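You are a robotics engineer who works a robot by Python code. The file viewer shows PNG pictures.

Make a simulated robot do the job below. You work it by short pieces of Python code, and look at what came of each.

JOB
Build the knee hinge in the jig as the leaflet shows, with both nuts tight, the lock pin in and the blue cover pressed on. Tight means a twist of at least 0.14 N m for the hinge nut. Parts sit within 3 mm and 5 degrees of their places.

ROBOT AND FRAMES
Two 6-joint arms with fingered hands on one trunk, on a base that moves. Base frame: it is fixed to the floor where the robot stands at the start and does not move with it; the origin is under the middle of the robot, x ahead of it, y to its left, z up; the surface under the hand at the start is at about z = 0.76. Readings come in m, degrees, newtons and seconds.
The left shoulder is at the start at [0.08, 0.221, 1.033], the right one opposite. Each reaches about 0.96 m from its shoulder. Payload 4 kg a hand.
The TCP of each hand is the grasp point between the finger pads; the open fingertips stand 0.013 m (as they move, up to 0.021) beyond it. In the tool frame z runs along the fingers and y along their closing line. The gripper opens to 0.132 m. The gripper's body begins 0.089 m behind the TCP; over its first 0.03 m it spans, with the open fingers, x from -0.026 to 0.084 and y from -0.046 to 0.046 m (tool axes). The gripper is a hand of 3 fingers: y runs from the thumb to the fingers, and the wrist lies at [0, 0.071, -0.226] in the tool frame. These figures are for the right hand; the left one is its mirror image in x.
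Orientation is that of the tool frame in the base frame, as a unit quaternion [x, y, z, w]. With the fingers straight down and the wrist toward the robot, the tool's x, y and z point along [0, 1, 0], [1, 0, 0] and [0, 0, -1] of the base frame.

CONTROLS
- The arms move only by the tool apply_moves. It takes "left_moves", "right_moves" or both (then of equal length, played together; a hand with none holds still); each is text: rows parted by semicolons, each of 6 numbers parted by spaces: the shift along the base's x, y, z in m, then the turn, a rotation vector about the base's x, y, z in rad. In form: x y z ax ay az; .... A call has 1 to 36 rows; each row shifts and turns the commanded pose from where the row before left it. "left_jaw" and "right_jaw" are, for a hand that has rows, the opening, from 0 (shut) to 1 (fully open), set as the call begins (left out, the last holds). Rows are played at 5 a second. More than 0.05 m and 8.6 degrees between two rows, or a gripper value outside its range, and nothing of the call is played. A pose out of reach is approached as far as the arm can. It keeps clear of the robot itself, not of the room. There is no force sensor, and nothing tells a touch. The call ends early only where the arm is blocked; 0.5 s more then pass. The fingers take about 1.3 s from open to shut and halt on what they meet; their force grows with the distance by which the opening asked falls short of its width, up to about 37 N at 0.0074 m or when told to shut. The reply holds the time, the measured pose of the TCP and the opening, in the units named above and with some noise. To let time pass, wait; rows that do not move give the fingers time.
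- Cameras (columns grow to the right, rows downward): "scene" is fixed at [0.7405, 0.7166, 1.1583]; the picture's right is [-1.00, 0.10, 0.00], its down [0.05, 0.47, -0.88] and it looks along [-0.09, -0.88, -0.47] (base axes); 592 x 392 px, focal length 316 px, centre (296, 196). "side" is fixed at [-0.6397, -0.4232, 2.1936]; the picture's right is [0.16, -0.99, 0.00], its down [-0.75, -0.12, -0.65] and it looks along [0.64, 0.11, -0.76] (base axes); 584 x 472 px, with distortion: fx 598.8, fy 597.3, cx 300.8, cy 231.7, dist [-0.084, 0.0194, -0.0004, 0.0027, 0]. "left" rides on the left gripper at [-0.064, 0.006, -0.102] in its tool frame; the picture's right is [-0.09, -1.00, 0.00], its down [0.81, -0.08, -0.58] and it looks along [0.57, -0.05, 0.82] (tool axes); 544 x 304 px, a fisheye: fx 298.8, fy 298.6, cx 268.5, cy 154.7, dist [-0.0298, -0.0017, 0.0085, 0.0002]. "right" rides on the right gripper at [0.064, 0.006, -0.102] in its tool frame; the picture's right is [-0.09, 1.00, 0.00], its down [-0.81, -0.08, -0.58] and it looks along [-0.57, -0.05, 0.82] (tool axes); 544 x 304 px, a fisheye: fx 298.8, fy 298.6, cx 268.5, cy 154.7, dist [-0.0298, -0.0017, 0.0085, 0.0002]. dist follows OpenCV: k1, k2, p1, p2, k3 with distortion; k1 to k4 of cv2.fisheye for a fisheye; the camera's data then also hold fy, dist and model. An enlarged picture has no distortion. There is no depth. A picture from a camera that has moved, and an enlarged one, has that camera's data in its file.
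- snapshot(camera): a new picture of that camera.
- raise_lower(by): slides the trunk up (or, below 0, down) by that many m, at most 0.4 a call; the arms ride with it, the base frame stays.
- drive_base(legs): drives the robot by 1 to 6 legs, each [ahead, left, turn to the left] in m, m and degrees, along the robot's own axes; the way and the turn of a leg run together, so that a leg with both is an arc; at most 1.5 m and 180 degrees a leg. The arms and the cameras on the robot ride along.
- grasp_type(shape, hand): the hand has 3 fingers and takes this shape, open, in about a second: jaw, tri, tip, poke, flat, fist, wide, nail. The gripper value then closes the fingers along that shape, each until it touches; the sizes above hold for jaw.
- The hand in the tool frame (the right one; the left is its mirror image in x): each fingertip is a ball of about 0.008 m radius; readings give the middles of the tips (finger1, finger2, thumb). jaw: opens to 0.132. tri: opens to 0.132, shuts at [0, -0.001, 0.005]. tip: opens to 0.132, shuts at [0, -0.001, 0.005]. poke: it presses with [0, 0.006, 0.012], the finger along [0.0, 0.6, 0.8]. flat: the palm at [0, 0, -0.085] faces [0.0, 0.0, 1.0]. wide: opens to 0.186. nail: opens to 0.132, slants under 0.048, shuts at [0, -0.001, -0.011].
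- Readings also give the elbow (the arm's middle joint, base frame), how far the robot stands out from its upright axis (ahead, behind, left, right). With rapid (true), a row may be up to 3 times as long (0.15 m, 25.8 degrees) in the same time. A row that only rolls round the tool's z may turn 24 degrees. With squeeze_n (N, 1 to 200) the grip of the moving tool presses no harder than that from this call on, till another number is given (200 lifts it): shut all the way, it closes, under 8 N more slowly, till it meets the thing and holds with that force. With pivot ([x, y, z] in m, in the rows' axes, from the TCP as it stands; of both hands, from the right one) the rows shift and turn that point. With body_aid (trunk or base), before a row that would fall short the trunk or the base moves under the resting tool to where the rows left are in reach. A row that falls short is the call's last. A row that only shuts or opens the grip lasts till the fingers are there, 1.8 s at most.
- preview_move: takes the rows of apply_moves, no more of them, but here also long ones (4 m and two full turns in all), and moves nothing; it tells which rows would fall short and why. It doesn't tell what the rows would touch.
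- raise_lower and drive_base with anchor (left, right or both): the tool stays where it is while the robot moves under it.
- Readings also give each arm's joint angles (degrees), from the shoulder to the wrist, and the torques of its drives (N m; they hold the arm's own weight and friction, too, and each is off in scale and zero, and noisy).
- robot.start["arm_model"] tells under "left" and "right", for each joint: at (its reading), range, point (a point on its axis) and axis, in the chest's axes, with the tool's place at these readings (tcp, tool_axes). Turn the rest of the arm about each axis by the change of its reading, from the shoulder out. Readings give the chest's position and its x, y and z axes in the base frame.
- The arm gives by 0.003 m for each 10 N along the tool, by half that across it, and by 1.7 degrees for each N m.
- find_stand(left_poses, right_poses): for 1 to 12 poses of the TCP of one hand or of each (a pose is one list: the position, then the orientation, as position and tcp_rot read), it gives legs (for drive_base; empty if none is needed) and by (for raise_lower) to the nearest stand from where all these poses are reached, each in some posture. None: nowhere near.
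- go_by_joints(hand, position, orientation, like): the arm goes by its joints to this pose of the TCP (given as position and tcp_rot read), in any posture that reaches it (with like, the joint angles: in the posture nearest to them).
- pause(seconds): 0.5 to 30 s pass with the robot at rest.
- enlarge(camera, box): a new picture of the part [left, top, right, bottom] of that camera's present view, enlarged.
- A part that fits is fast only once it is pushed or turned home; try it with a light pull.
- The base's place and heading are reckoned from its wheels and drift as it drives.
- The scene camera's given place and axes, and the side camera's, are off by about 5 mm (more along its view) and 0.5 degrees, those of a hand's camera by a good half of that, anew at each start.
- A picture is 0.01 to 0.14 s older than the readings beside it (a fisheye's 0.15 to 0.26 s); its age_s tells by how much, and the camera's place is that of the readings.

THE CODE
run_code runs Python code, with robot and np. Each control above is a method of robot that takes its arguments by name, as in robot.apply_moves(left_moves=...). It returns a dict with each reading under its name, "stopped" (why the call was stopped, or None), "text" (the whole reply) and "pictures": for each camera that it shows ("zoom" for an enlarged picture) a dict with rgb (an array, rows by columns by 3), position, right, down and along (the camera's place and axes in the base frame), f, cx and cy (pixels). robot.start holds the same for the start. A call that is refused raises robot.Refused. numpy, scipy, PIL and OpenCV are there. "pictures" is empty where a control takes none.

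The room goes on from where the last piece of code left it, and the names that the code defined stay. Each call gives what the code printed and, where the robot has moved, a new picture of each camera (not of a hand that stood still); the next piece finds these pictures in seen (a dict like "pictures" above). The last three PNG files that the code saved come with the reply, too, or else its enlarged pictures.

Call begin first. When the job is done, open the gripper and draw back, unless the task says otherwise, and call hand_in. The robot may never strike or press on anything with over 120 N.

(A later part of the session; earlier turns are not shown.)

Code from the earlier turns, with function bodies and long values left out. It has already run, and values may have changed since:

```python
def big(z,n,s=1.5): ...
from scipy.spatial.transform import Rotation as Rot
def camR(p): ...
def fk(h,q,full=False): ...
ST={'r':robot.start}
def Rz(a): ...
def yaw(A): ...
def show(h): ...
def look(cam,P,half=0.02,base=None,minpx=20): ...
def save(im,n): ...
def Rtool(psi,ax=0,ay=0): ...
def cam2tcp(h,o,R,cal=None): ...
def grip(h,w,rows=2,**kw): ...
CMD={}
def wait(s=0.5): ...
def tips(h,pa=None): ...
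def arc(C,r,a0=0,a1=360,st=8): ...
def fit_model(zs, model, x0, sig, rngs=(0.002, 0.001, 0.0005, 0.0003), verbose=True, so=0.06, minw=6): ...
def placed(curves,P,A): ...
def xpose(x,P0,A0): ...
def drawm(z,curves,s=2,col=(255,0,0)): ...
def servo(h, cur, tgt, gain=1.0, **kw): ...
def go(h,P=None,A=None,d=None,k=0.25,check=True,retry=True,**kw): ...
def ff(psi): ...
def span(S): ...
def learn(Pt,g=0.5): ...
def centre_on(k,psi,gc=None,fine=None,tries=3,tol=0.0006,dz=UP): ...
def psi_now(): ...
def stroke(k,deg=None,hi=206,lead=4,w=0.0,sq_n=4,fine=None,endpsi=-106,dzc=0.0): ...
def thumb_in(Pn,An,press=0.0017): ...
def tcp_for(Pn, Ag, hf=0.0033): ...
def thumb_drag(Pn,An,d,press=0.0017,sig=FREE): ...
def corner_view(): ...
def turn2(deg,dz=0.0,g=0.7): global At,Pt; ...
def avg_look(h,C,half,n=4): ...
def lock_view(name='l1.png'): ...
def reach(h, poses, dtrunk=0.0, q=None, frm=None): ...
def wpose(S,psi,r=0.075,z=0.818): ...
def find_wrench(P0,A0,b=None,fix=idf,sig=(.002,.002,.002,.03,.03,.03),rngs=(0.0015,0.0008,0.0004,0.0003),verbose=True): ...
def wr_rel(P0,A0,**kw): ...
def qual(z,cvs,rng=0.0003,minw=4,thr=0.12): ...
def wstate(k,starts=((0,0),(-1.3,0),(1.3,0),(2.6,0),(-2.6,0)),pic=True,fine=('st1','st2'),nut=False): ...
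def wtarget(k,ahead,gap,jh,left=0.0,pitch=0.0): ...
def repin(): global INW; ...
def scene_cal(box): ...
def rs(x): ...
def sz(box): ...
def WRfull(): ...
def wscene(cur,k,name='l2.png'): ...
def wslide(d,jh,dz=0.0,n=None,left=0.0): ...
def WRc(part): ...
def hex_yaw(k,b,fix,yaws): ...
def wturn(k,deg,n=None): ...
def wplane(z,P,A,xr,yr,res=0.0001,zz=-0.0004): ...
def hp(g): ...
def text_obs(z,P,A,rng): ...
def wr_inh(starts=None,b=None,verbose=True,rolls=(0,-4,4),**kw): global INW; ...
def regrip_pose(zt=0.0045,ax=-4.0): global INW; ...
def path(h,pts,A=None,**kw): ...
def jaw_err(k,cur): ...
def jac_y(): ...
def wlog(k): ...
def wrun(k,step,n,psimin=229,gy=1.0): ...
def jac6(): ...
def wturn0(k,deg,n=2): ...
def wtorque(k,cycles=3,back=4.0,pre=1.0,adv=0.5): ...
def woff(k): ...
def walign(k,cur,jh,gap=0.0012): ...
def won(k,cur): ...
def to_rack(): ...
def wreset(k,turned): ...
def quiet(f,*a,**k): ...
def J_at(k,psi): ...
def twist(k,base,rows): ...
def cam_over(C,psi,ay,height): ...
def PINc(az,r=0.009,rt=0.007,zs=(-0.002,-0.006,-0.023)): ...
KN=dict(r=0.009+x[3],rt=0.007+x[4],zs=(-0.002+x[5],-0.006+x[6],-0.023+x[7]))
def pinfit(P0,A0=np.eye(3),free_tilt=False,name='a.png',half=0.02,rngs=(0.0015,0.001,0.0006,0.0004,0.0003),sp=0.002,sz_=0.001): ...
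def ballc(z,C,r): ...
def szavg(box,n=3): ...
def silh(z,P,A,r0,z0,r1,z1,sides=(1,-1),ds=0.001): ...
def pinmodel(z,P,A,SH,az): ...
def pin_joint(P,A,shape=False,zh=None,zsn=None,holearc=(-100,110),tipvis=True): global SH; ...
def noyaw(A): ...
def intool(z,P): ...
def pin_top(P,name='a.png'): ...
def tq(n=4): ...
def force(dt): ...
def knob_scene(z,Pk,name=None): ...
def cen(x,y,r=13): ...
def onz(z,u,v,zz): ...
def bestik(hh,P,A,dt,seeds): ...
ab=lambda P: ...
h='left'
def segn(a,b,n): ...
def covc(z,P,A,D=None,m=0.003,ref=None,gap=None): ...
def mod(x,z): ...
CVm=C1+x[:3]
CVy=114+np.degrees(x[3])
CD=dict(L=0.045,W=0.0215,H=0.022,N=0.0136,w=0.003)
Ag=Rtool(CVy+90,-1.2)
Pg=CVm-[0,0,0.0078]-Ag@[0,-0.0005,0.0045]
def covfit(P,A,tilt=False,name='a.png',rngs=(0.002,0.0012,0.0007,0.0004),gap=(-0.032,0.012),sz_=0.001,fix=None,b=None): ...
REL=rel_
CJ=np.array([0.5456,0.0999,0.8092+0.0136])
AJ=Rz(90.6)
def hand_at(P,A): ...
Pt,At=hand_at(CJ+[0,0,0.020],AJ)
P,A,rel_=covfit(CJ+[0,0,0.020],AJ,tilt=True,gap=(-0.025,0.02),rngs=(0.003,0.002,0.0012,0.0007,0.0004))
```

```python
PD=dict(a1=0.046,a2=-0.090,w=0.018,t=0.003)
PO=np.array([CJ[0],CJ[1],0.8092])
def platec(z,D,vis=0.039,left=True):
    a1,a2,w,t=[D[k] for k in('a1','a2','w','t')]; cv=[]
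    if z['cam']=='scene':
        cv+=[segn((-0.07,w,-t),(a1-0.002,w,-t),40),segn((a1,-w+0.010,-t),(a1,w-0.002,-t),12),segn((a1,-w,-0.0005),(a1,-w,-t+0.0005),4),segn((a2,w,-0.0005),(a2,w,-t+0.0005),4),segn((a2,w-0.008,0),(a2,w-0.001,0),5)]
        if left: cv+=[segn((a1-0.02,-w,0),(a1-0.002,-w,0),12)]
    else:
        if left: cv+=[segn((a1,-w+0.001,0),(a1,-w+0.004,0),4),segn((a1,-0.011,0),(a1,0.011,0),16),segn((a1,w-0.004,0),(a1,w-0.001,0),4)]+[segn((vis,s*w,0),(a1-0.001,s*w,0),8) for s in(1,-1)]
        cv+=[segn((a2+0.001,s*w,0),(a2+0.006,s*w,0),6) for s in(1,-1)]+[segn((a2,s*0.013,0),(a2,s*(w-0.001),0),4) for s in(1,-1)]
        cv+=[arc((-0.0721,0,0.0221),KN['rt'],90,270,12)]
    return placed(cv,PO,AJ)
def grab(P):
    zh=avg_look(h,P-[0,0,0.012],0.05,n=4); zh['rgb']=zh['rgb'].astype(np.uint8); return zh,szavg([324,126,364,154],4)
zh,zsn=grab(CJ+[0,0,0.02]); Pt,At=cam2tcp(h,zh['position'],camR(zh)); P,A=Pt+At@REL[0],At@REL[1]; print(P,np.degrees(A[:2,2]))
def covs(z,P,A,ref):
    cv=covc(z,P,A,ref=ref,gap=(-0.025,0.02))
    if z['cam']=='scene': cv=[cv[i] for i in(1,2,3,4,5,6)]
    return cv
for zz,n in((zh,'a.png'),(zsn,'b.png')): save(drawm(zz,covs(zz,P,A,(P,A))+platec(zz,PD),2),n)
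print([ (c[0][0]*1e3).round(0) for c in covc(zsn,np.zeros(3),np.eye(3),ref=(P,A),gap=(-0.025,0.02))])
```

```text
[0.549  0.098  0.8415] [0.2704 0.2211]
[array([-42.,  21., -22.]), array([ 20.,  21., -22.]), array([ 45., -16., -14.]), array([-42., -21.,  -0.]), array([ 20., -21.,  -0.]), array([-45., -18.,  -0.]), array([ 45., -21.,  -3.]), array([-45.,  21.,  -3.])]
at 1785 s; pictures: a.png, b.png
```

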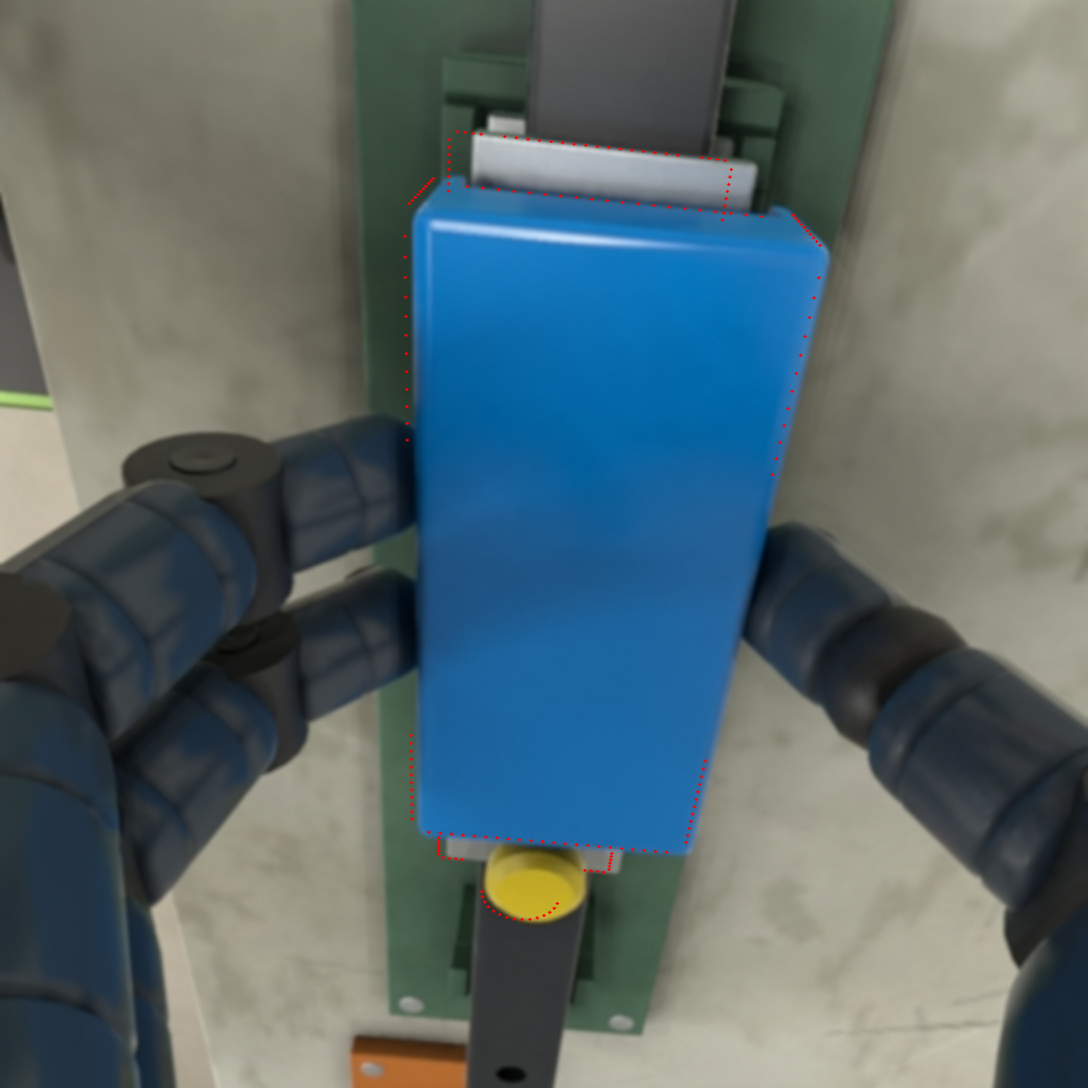

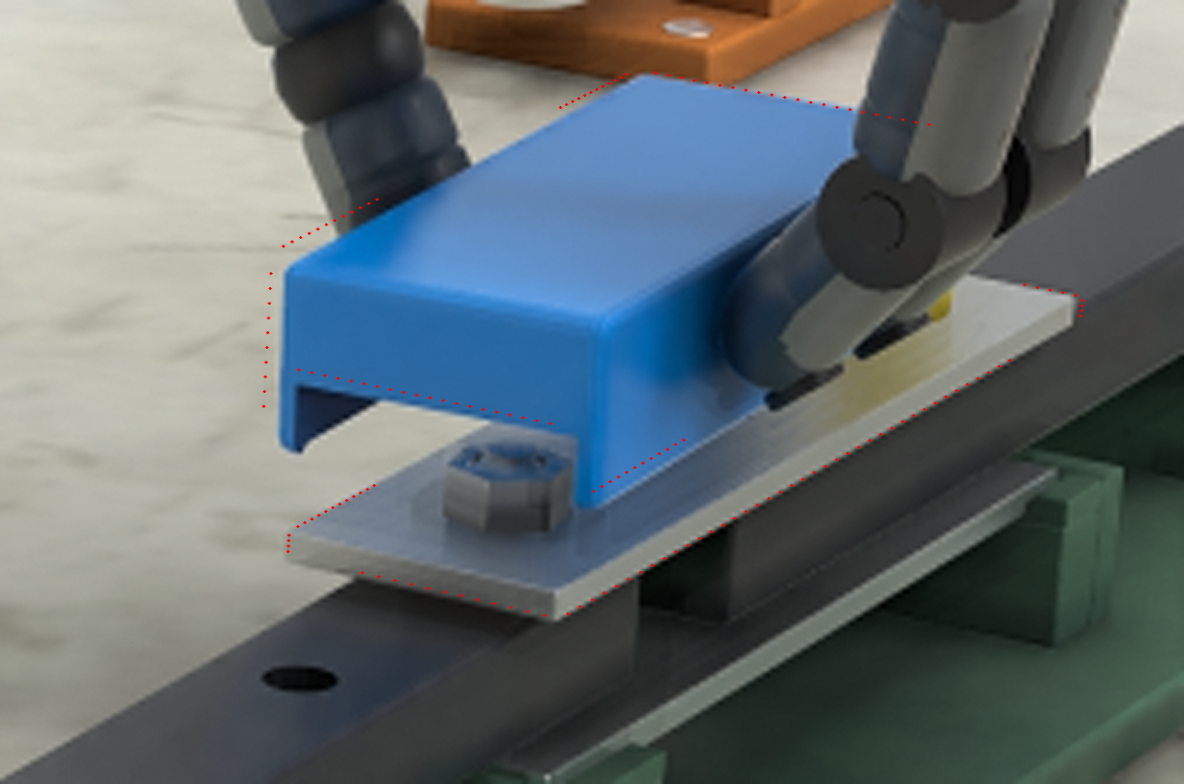

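```python
def cov_joint(P,A,zh,zsn,o0=np.zeros(6),dims=False,vis=0.039,left=True,rngs=(0.002,0.0012,0.0007,0.0004,0.0003),sleft=True):
    global PD,CD
    cam=zh['position']; ref=(P,A)
    def mod(x,z):
        D=dict(PD,a1=PD['a1']+x[14],a2=PD['a2']+x[15],w=PD['w']+x[16],t=PD['t']+x[17]); C=dict(CD,W=CD['W']+x[18],H=CD['H']+x[19],N=CD['N']+x[20])
        cv=covc(z,*xpose(x,P,A),D=C,ref=ref,gap=(-0.025,0.02))
        if z['cam']=='scene':
            cv=[cv[i] for i in(1,2,3,4,6)]+[(cv[5][0][:14],cv[5][1][:14])]+platec(z,D,left=sleft); o=z['right']*x[12]+z['down']*x[13]; return [(p+o,t) for p,t in cv]
        cv=cv[:6]+platec(z,D,vis,left); R=Rot.from_rotvec(x[9:12]).as_matrix()
        return [((p-PO)@R.T+PO+x[6:9],t@R.T) for p,t in cv]
    s=1 if dims else 0.02
    x0=np.r_[np.zeros(6),o0,-0.0006,0,np.zeros(7)]
    x,sd=fit_model([zh,zsn],mod,x0,[0.002]*3+[0.03]*3+[0.002]*3+[0.005,0.005,0.01]+[0.0005]*2+[0.0005*s,0.0005*s,0.0003*s,0.0005*s,0.0003*s,0.0005*s,0.0005*s],rngs,minw=4)
    for zz,n in((zh,'a.png'),(zsn,'b.png')): save(drawm(zz,mod(x,zz),2),n)
    if dims:
        PD=dict(PD,a1=PD['a1']+x[14],a2=PD['a2']+x[15],w=PD['w']+x[16],t=PD['t']+x[17]); CD=dict(CD,W=CD['W']+x[18],H=CD['H']+x[19],N=CD['N']+x[20]); print({k:round(v*1e3,2) for k,v in {**PD,**{'c'+k:v for k,v in CD.items()}}.items()})
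    P2,A2=xpose(x,P,A); d=AJ.T@(P2-CJ)*1e3; w=np.degrees(Rot.from_matrix(AJ.T@A2).as_rotvec())
    print('cam',(x[6:9]*1e3).round(2),np.degrees(x[9:12]).round(2),'scene',(x[12:14]*1e3).round(2))
    print('cover - place (along, across, up)',d.round(2),'roll pitch yaw',w.round(2),'sd',(sd[:3]*1e3).round(2),np.degrees(sd[3:6]).round(2))
    return P2,A2,x[6:12]
P,A,oc=cov_joint(P+[-0.0016,0,-0.0015],A,zh,zsn,np.array([0.0025,0,0.001,0,0,-0.008]),dims=True)
```

```text
edges 321 median err mm 0.035 inl 0.79
{'a1': np.float64(45.33), 'a2': np.float64(-89.88), 'w': np.float64(17.9), 't': np.float64(3.33), 'cL': 45.0, 'cW': np.float64(21.22), 'cH': np.float64(22.57), 'cN': np.float64(13.8), 'cw': 3.0}
cam [2.79 0.78 1.17] [ 0.28  0.13 -0.42] scene [-0.72  0.24]
cover - place (along, across, up) [-1.63 -1.37 18.62] roll pitch yaw [1.18 0.97 0.77] sd [0.1  0.27 0.11] [0.08 0.24 0.07]
at 1785 s; pictures: a.png, b.png
```

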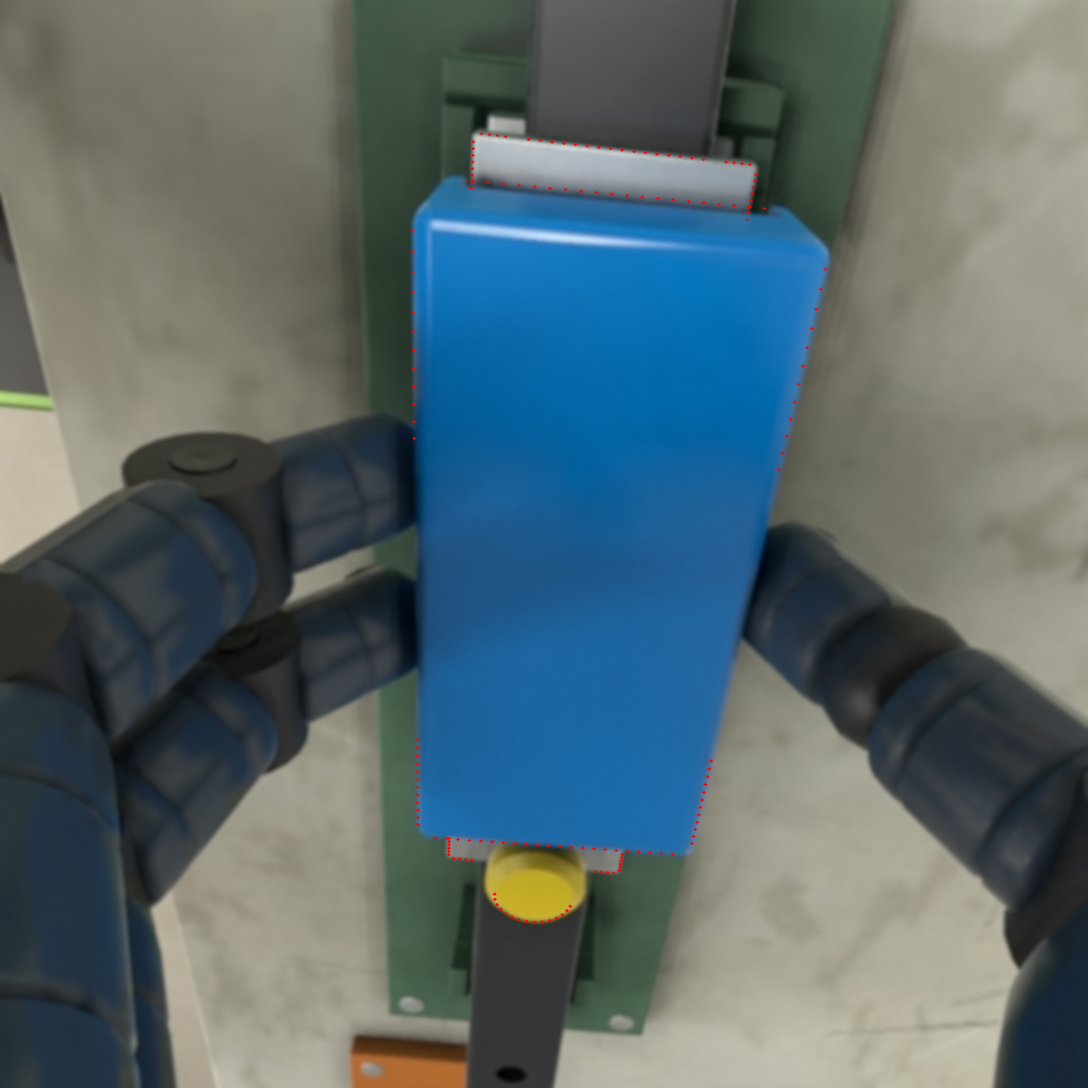

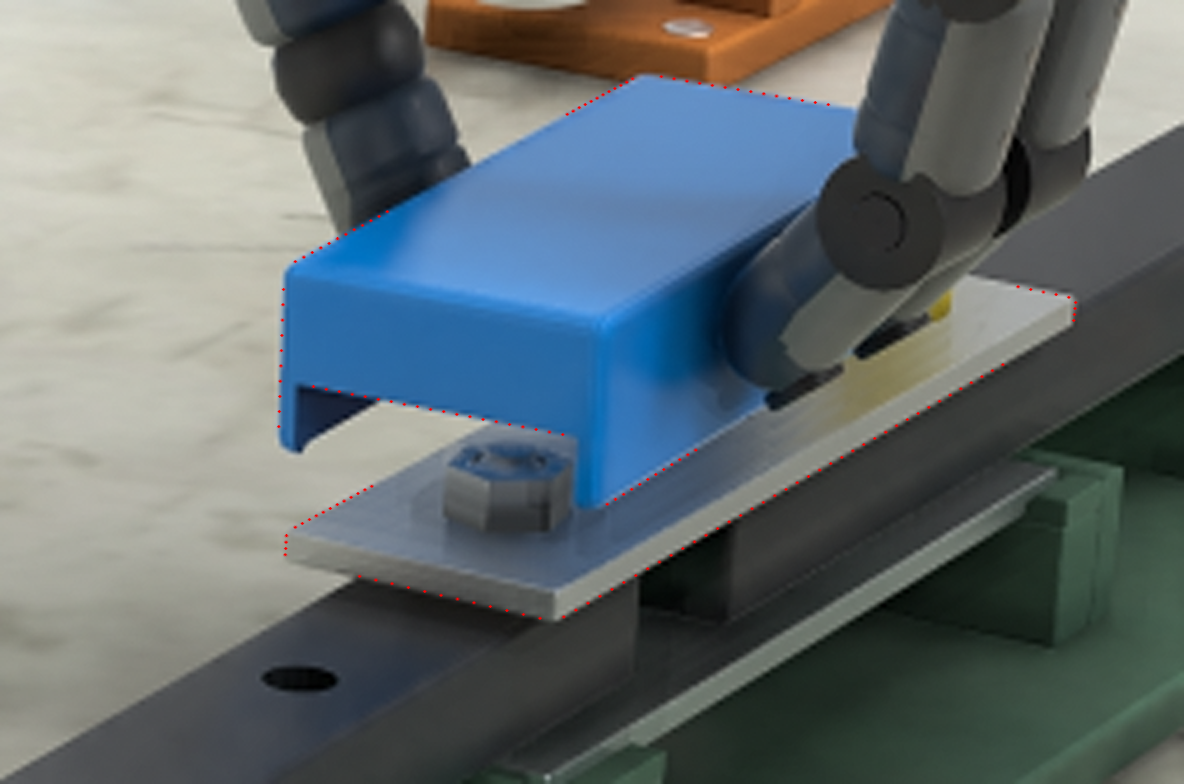

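```python
CJ[2]=0.8092+CD['N']
tgt=(CJ+[0,0,0.0107],AJ); servo(h,(P,A),tgt); wait(0.5)
zh,zsn=grab(tgt[0]); P,A,oc=cov_joint(*tgt,zh,zsn,oc,vis=0.041,sleft=False); show(h)
```

```text
edges 299 median err mm 0.039 inl 0.76
cam [1.89 0.75 1.63] [ 0.27  0.18 -0.43] scene [-0.77  0.26]
cover - place (along, across, up) [ 0.74 -0.71 10.69] roll pitch yaw [-0.04 -0.34 -0.35] sd [0.09 0.08 0.07] [0.05 0.17 0.08]
left P [0.5461 0.1002 0.831 ] psi 179.42 z-axis [-0.0116  0.0274 -0.9996] w 0.039 q [-39.1, -5.2, 0.0, 120.3, -24.2, -83.5, -146.7] t 1786.8
at 1787 s; pictures: scene, left, side, a.png, b.png
```

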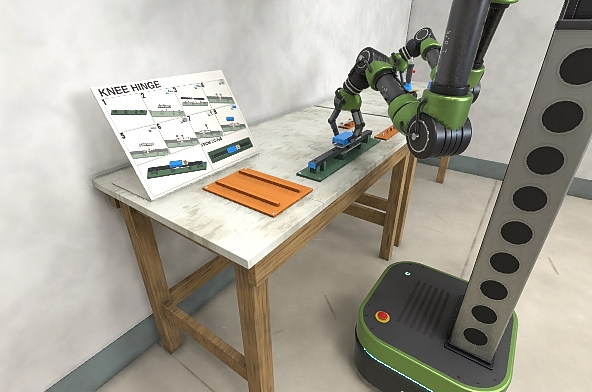

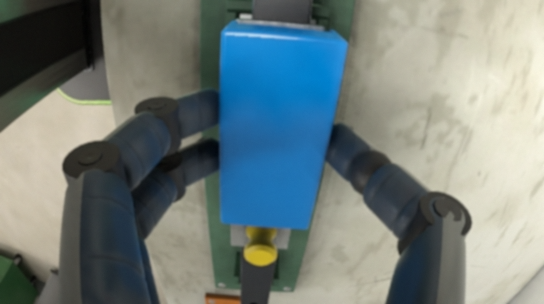

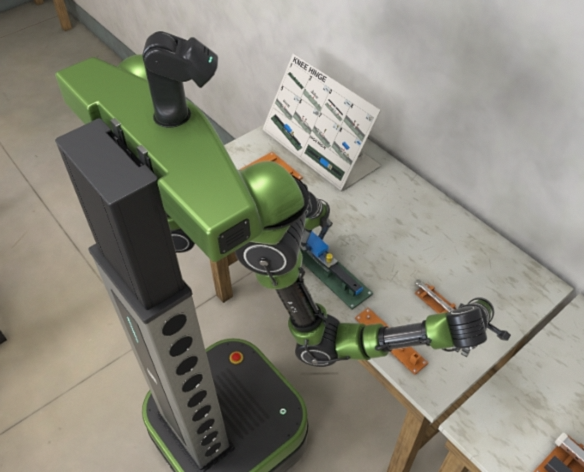

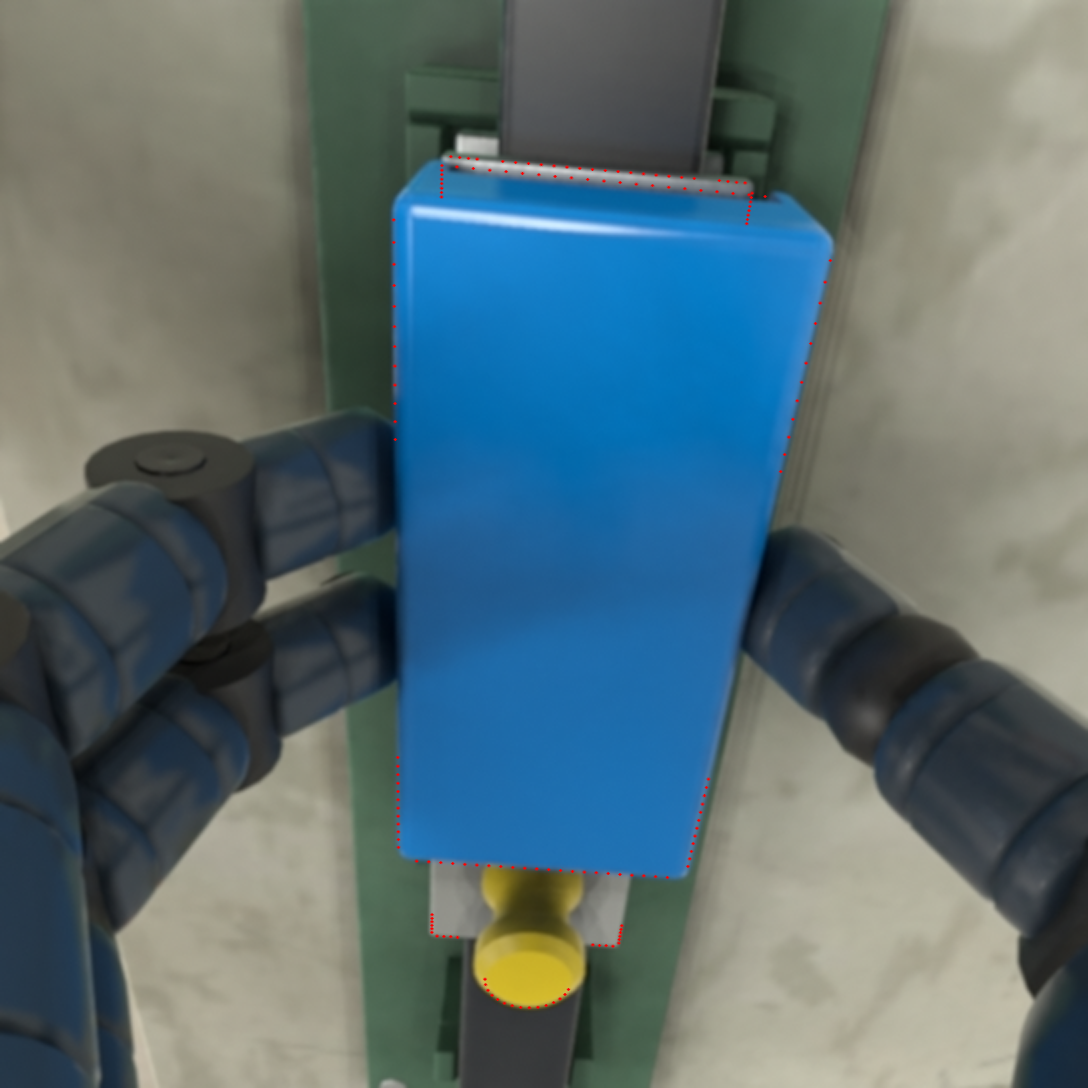

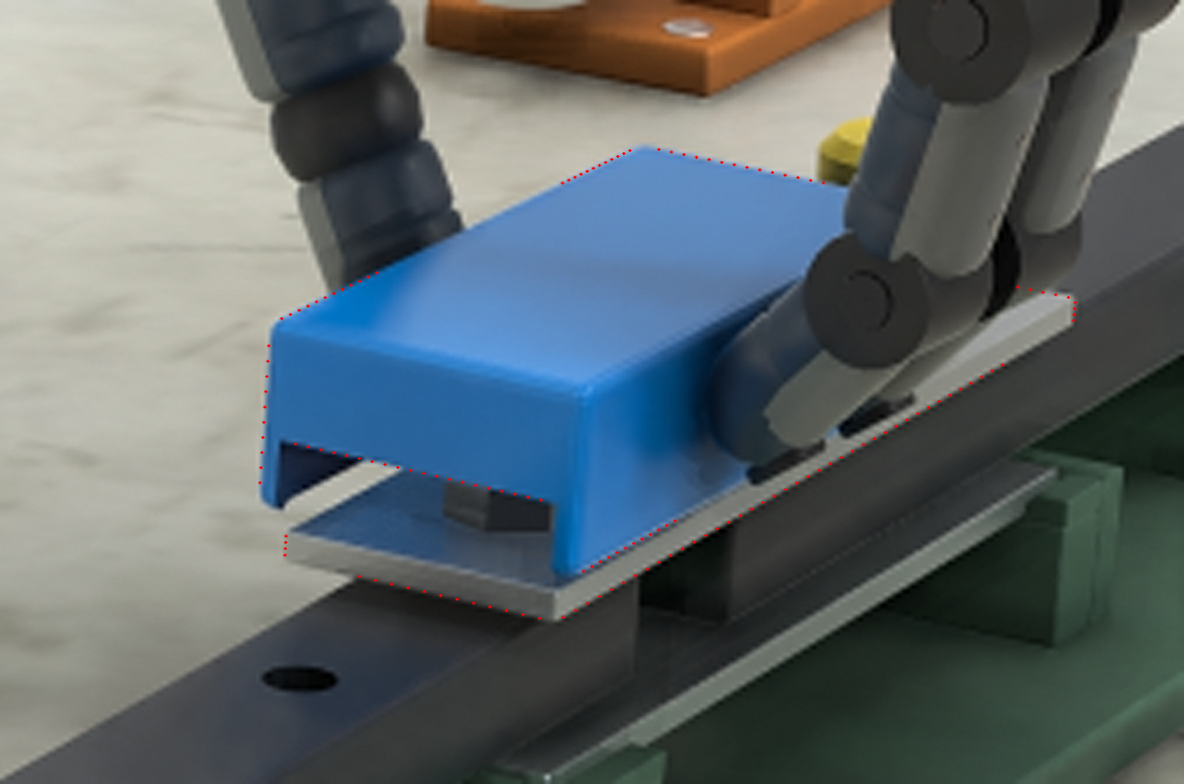

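```python
tgt=(CJ+[0,0,0.0098],AJ); servo(h,(P,A),tgt,gain=0.9); wait(0.5)
zh,zsn=grab(tgt[0]); P,A,oc=cov_joint(*tgt,zh,zsn,oc,vis=0.0432,sleft=False); show(h)
```

```text
edges 307 median err mm 0.058 inl 0.66
cam [1.8  0.84 1.78] [ 0.26  0.23 -0.5 ] scene [-0.77  0.26]
cover - place (along, across, up) [ 0.29  1.43 10.1 ] roll pitch yaw [ 0.24 -0.12  0.2 ] sd [0.1  0.09 0.07] [0.06 0.21 0.08]
left P [0.5435 0.0999 0.8284] psi 179.94 z-axis [-0.0197  0.0244 -0.9995] w 0.039 q [-39.2, -5.2, 0.0, 120.3, -24.1, -84.0, -146.2] t 1787.9
at 1788 s; pictures: scene, side, a.png, b.png
```

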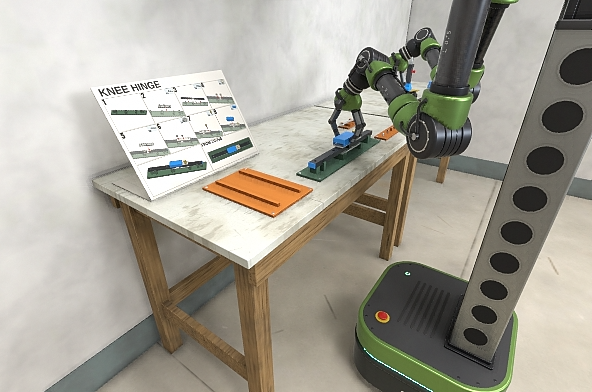

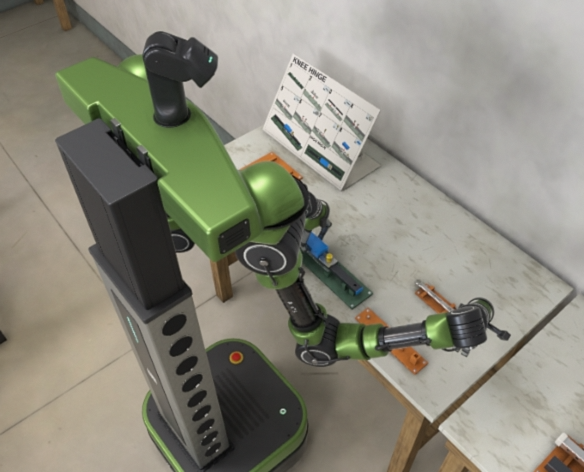

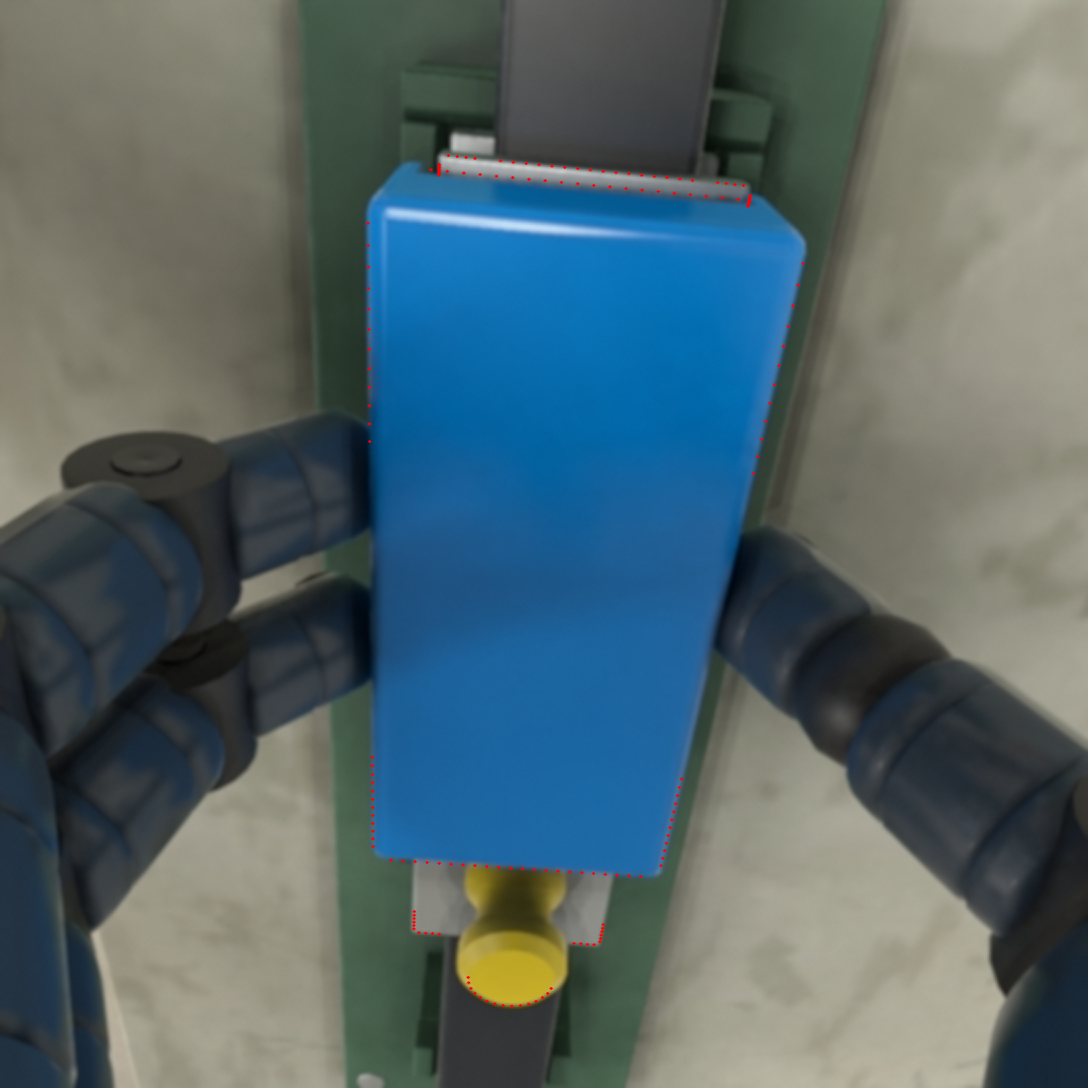

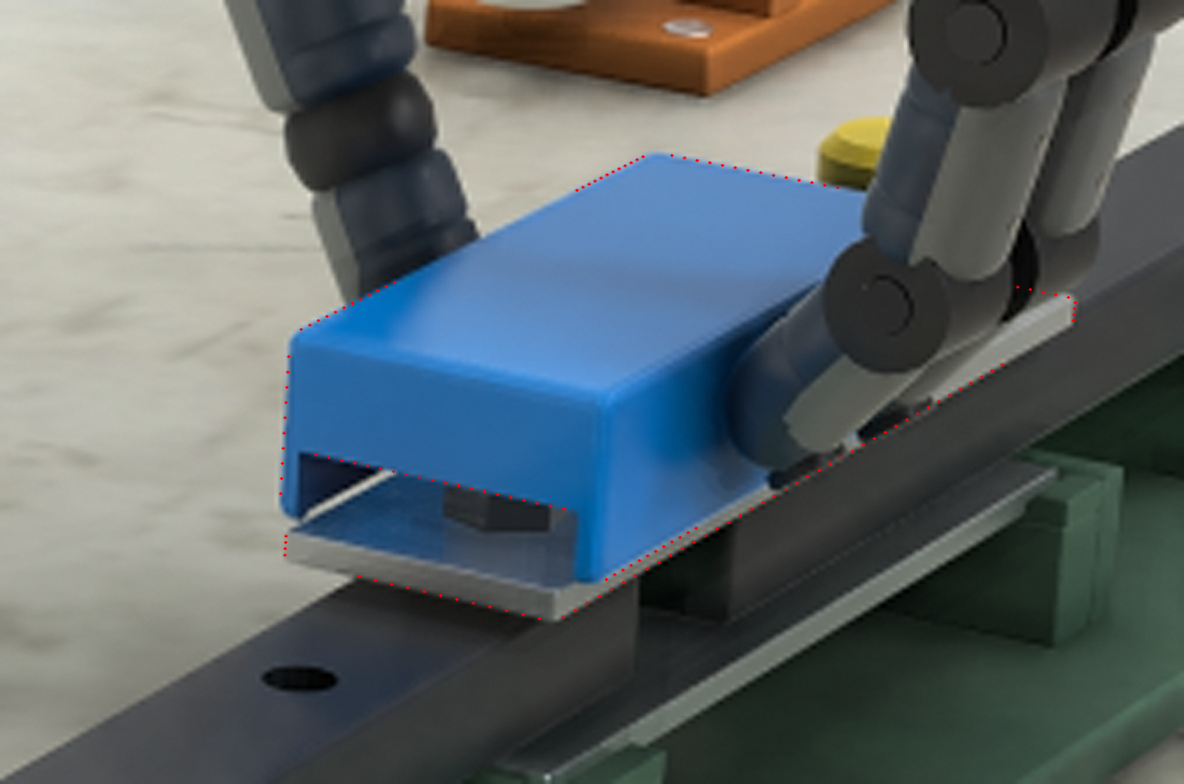

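```python
for it in range(4):
    d=AJ.T@(P-CJ)
    if abs(d[1])<0.0003 and abs(d[0])<0.0006: break
    st=-AJ@np.array([d[0]*0.5,d[1]*0.75,0]); print('step',(AJ.T@st*1e3).round(2))
    path(h,[(CMD[h][0]+st,2)]); wait(0.5)
    zh,zsn=grab(P+st); P,A,oc=cov_joint(P+st,A,zh,zsn,oc,vis=0.0432,sleft=False)
show(h)
```

```text
step [-0.15 -1.07  0.  ]
edges 308 median err mm 0.050 inl 0.64
cam [1.07 1.24 2.5 ] [ 0.24  0.21 -0.34] scene [-0.74  0.09]
cover - place (along, across, up) [-0.21 -0.09  9.55] roll pitch yaw [ 0.37 -1.25 -0.27] sd [0.1  0.09 0.07] [0.05 0.19 0.09]
left P [0.5456 0.0987 0.8302] psi 179.79 z-axis [-0.0196  0.0244 -0.9995] w 0.0395 q [-39.0, -5.0, 0.0, 120.0, -24.0, -83.8, -146.3] t 1789.2
at 1789 s; pictures: scene, side, a.png, b.png
```

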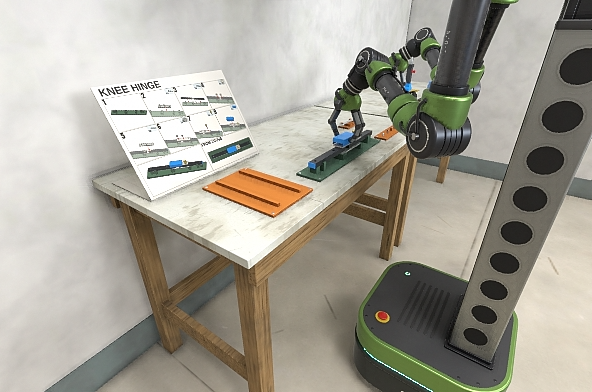

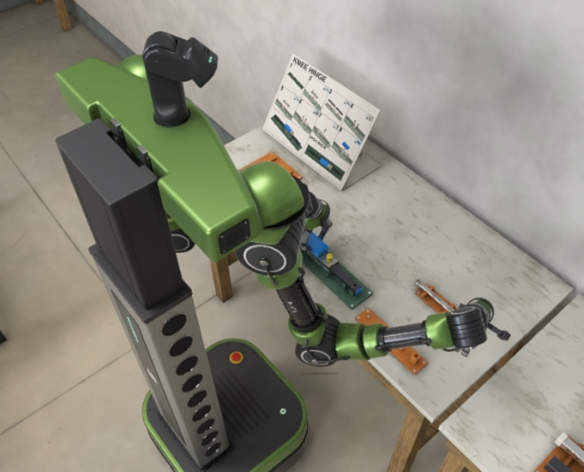

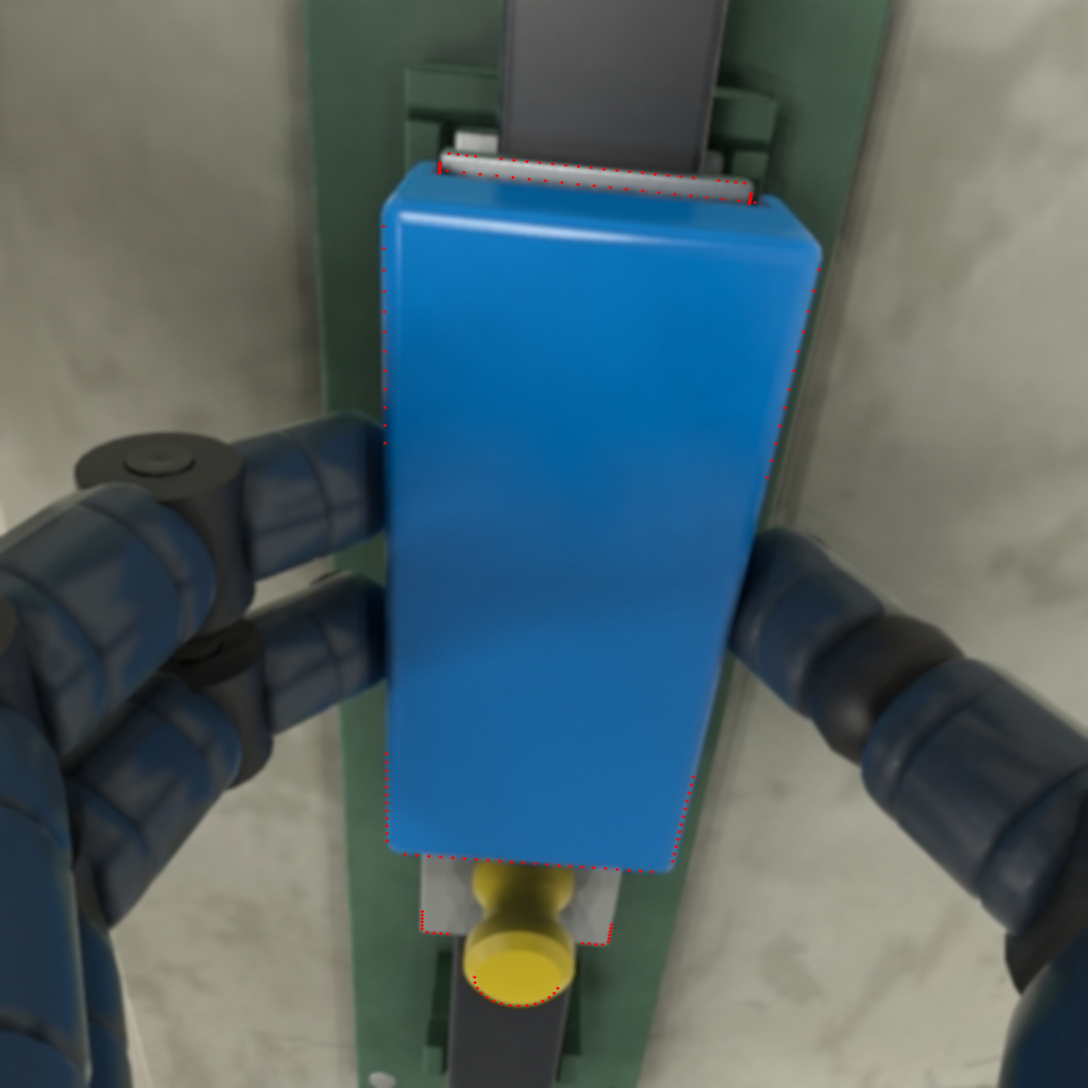

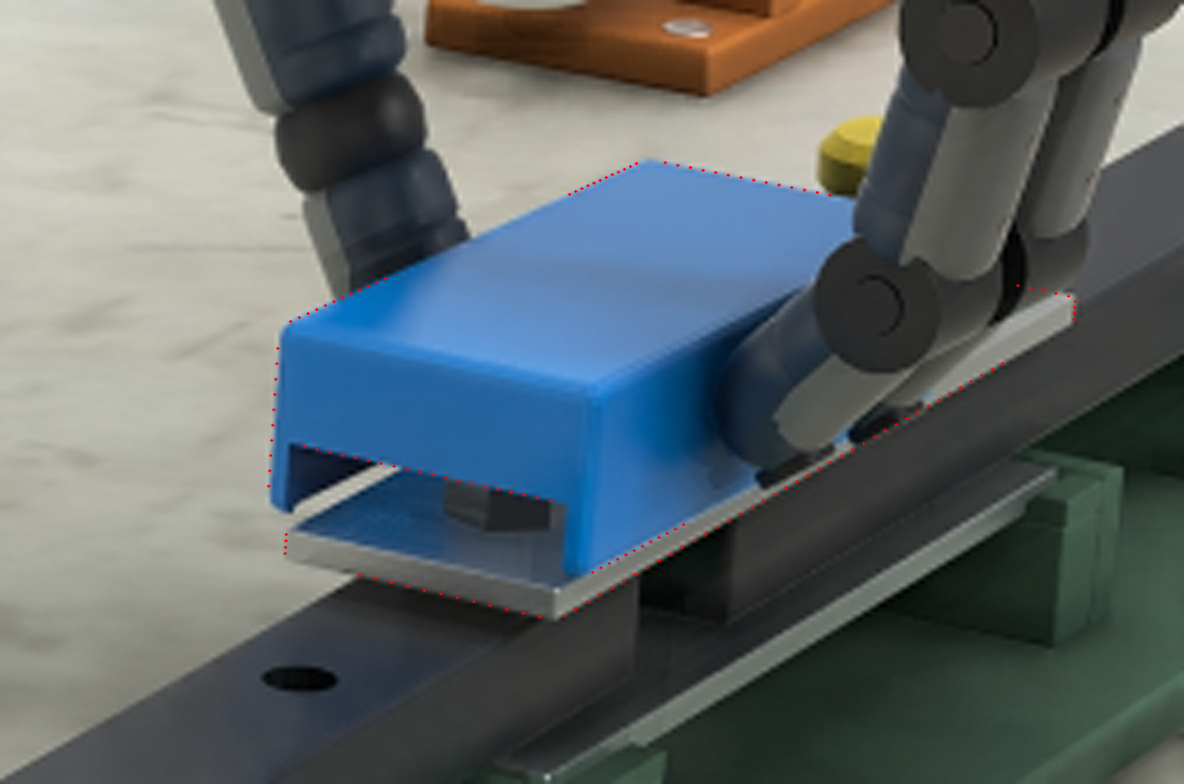

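```python
zs_prev=zsn; zh_prev=zh
def jac6h():
    q=np.array(ST['r'][h+'_joint angles'],float); T,A_,pts,axs=fk(h,q,True)
    return np.array([np.r_[A_.T@np.cross(a,T-p),A_.T@a] for p,a in zip(pts,axs)])
def force(dt):
    J=jac6h(); w=np.array([1,1,0,1,2,2,2.]); return np.linalg.lstsq(J[:,:3]*w[:,None],dt*w,rcond=None)[0]
t0=tq(4); print(t0.round(2))
zh,zsn=grab(P); P,A,oc=cov_joint(P,A,zh,zsn,oc,vis=0.0432,sleft=False); show(h); print(np.array(ST['r'][h+'_fingertips'])*1e3)
z=look('side',CJ,0.06); big(z,'c.png',2)
```

```text
[ 3.54  6.69  0.74  9.67 -0.7   0.58 -0.27]
edges 309 median err mm 0.055 inl 0.66
cam [1.04 1.3  2.74] [ 0.4   0.27 -0.3 ] scene [-0.72  0.08]
cover - place (along, across, up) [-0.19 -0.07  9.55] roll pitch yaw [ 0.32 -1.3  -0.17] sd [0.1  0.08 0.07] [0.05 0.2  0.08]
left P [0.5456 0.0987 0.8302] psi 179.79 z-axis [-0.0196  0.0244 -0.9995] w 0.0395 q [-39.0, -5.0, 0.0, 120.0, -24.0, -83.8, -146.3] t 1791.2
[[-11.5  26.9   5.1]
 [ 12.   27.    4.7]
 [ -0.7 -27.6   4.1]]
at 1791 s; pictures: scene, side, a.png, b.png, c.png
```

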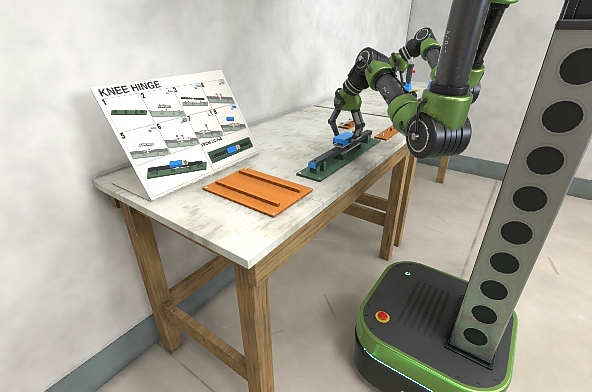

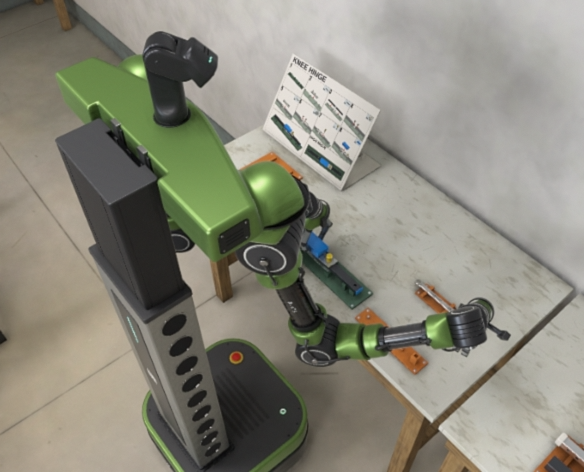

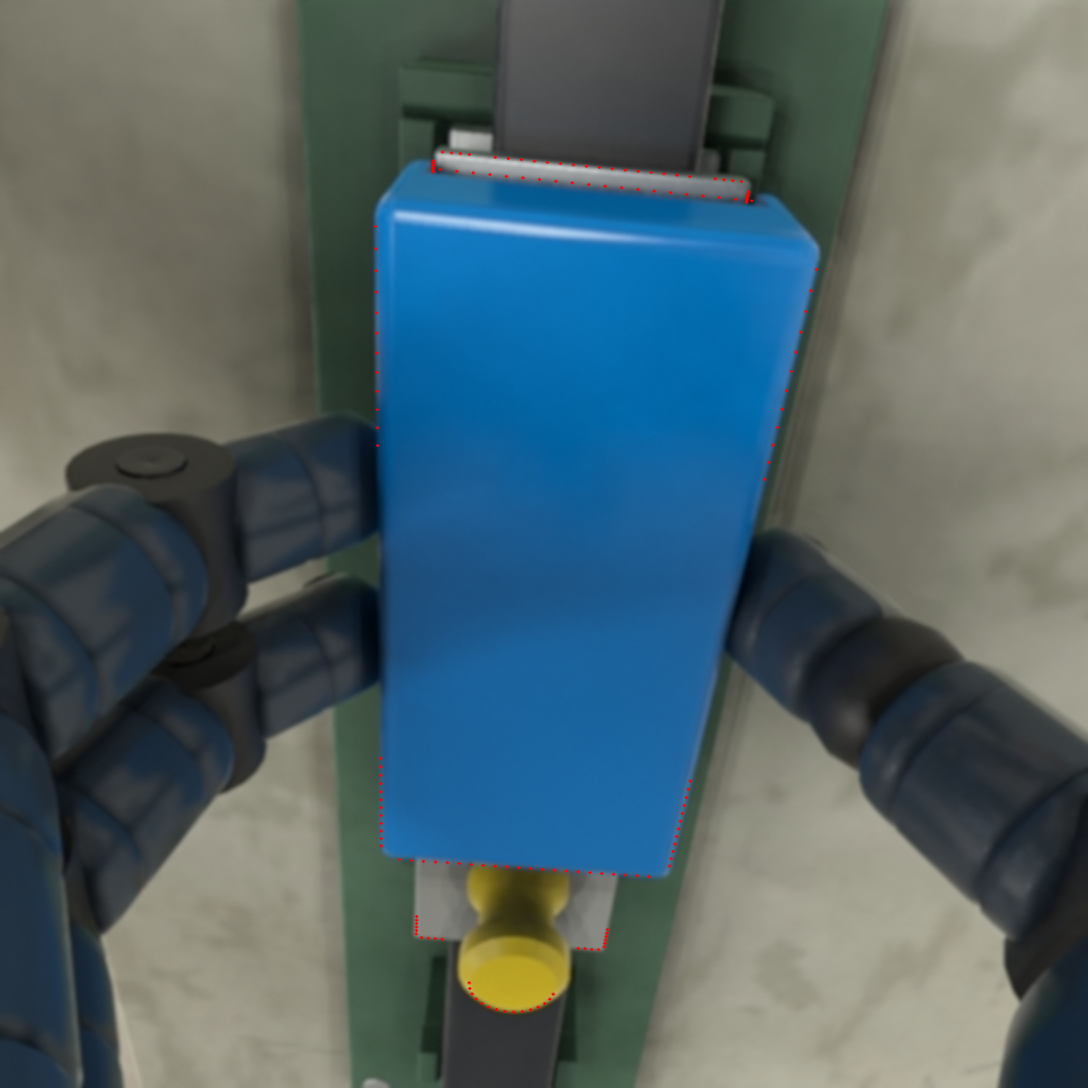

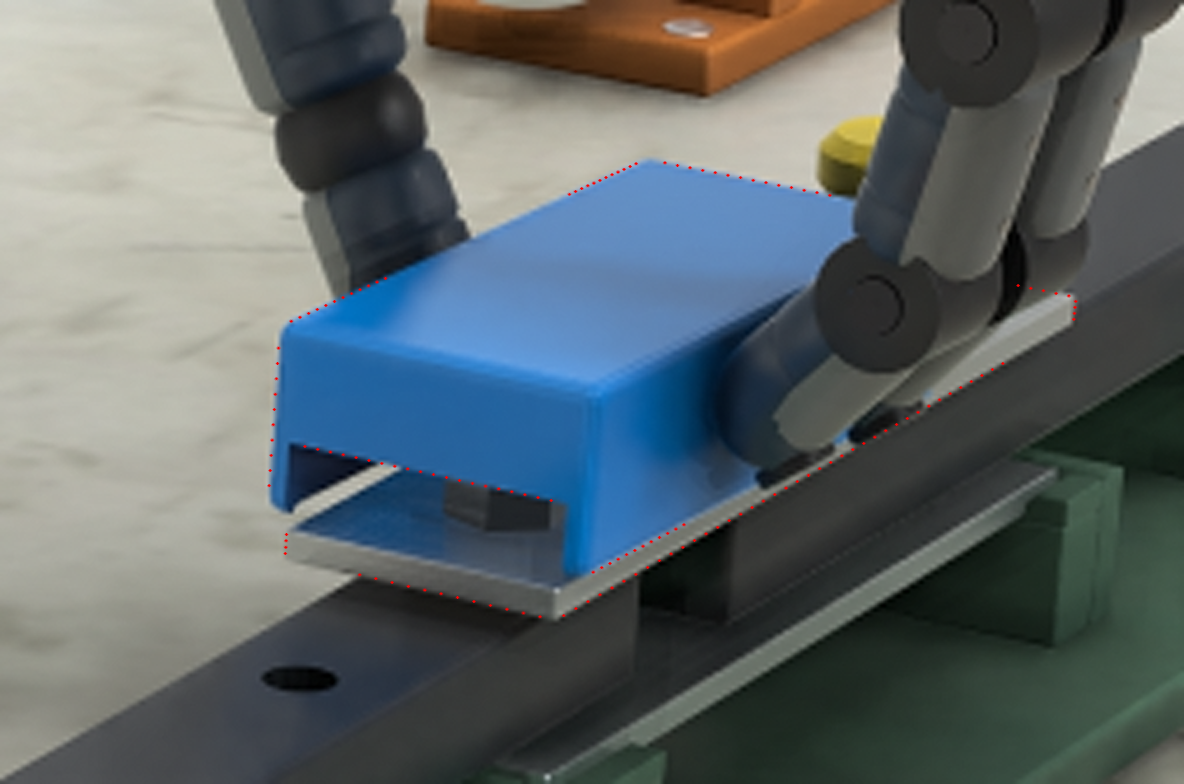

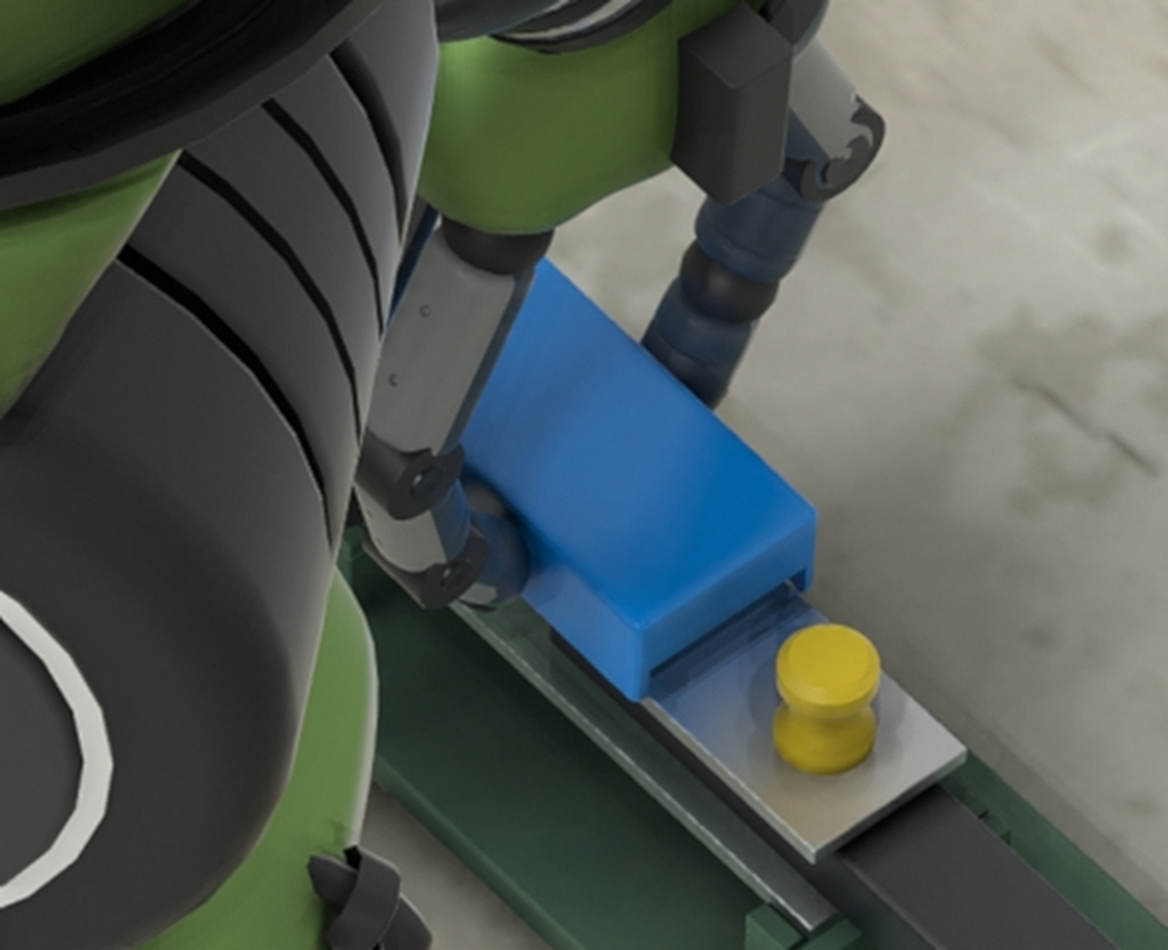

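```python
Pc0=CMD[h][0].copy()
path(h,[(Pc0-[0,0,0.003],5)]); t1=tq(3); print('F',force(t1-t0).round(1))
zh,zsn=grab(P-[0,0,0.003]); P,A,oc=cov_joint(P-[0,0,0.0025],A,zh,zsn,oc,vis=0.044,sleft=False); show(h); print(np.array(ST['r'][h+'_fingertips'])*1e3)
```

```text
F [0.1 0.4 0. ]
edges 300 median err mm 0.064 inl 0.68
cam [0.9  0.09 2.52] [ 0.37  0.28 -0.54] scene [-0.75  0.29]
cover - place (along, across, up) [1.26 0.51 7.08] roll pitch yaw [-0.09 -1.51  0.17] sd [0.09 0.08 0.07] [0.05 0.18 0.08]
left P [0.5452 0.1005 0.8265] psi 179.79 z-axis [-0.0196  0.0244 -0.9995] w 0.0397 q [-38.9, -5.3, 0.0, 119.9, -23.9, -83.3, -146.2] t 1794.1
[[-11.5  26.9   5.1]
 [ 12.   27.    4.7]
 [ -0.7 -27.6   4.1]]
at 1794 s; pictures: scene, side, a.png, b.png
```

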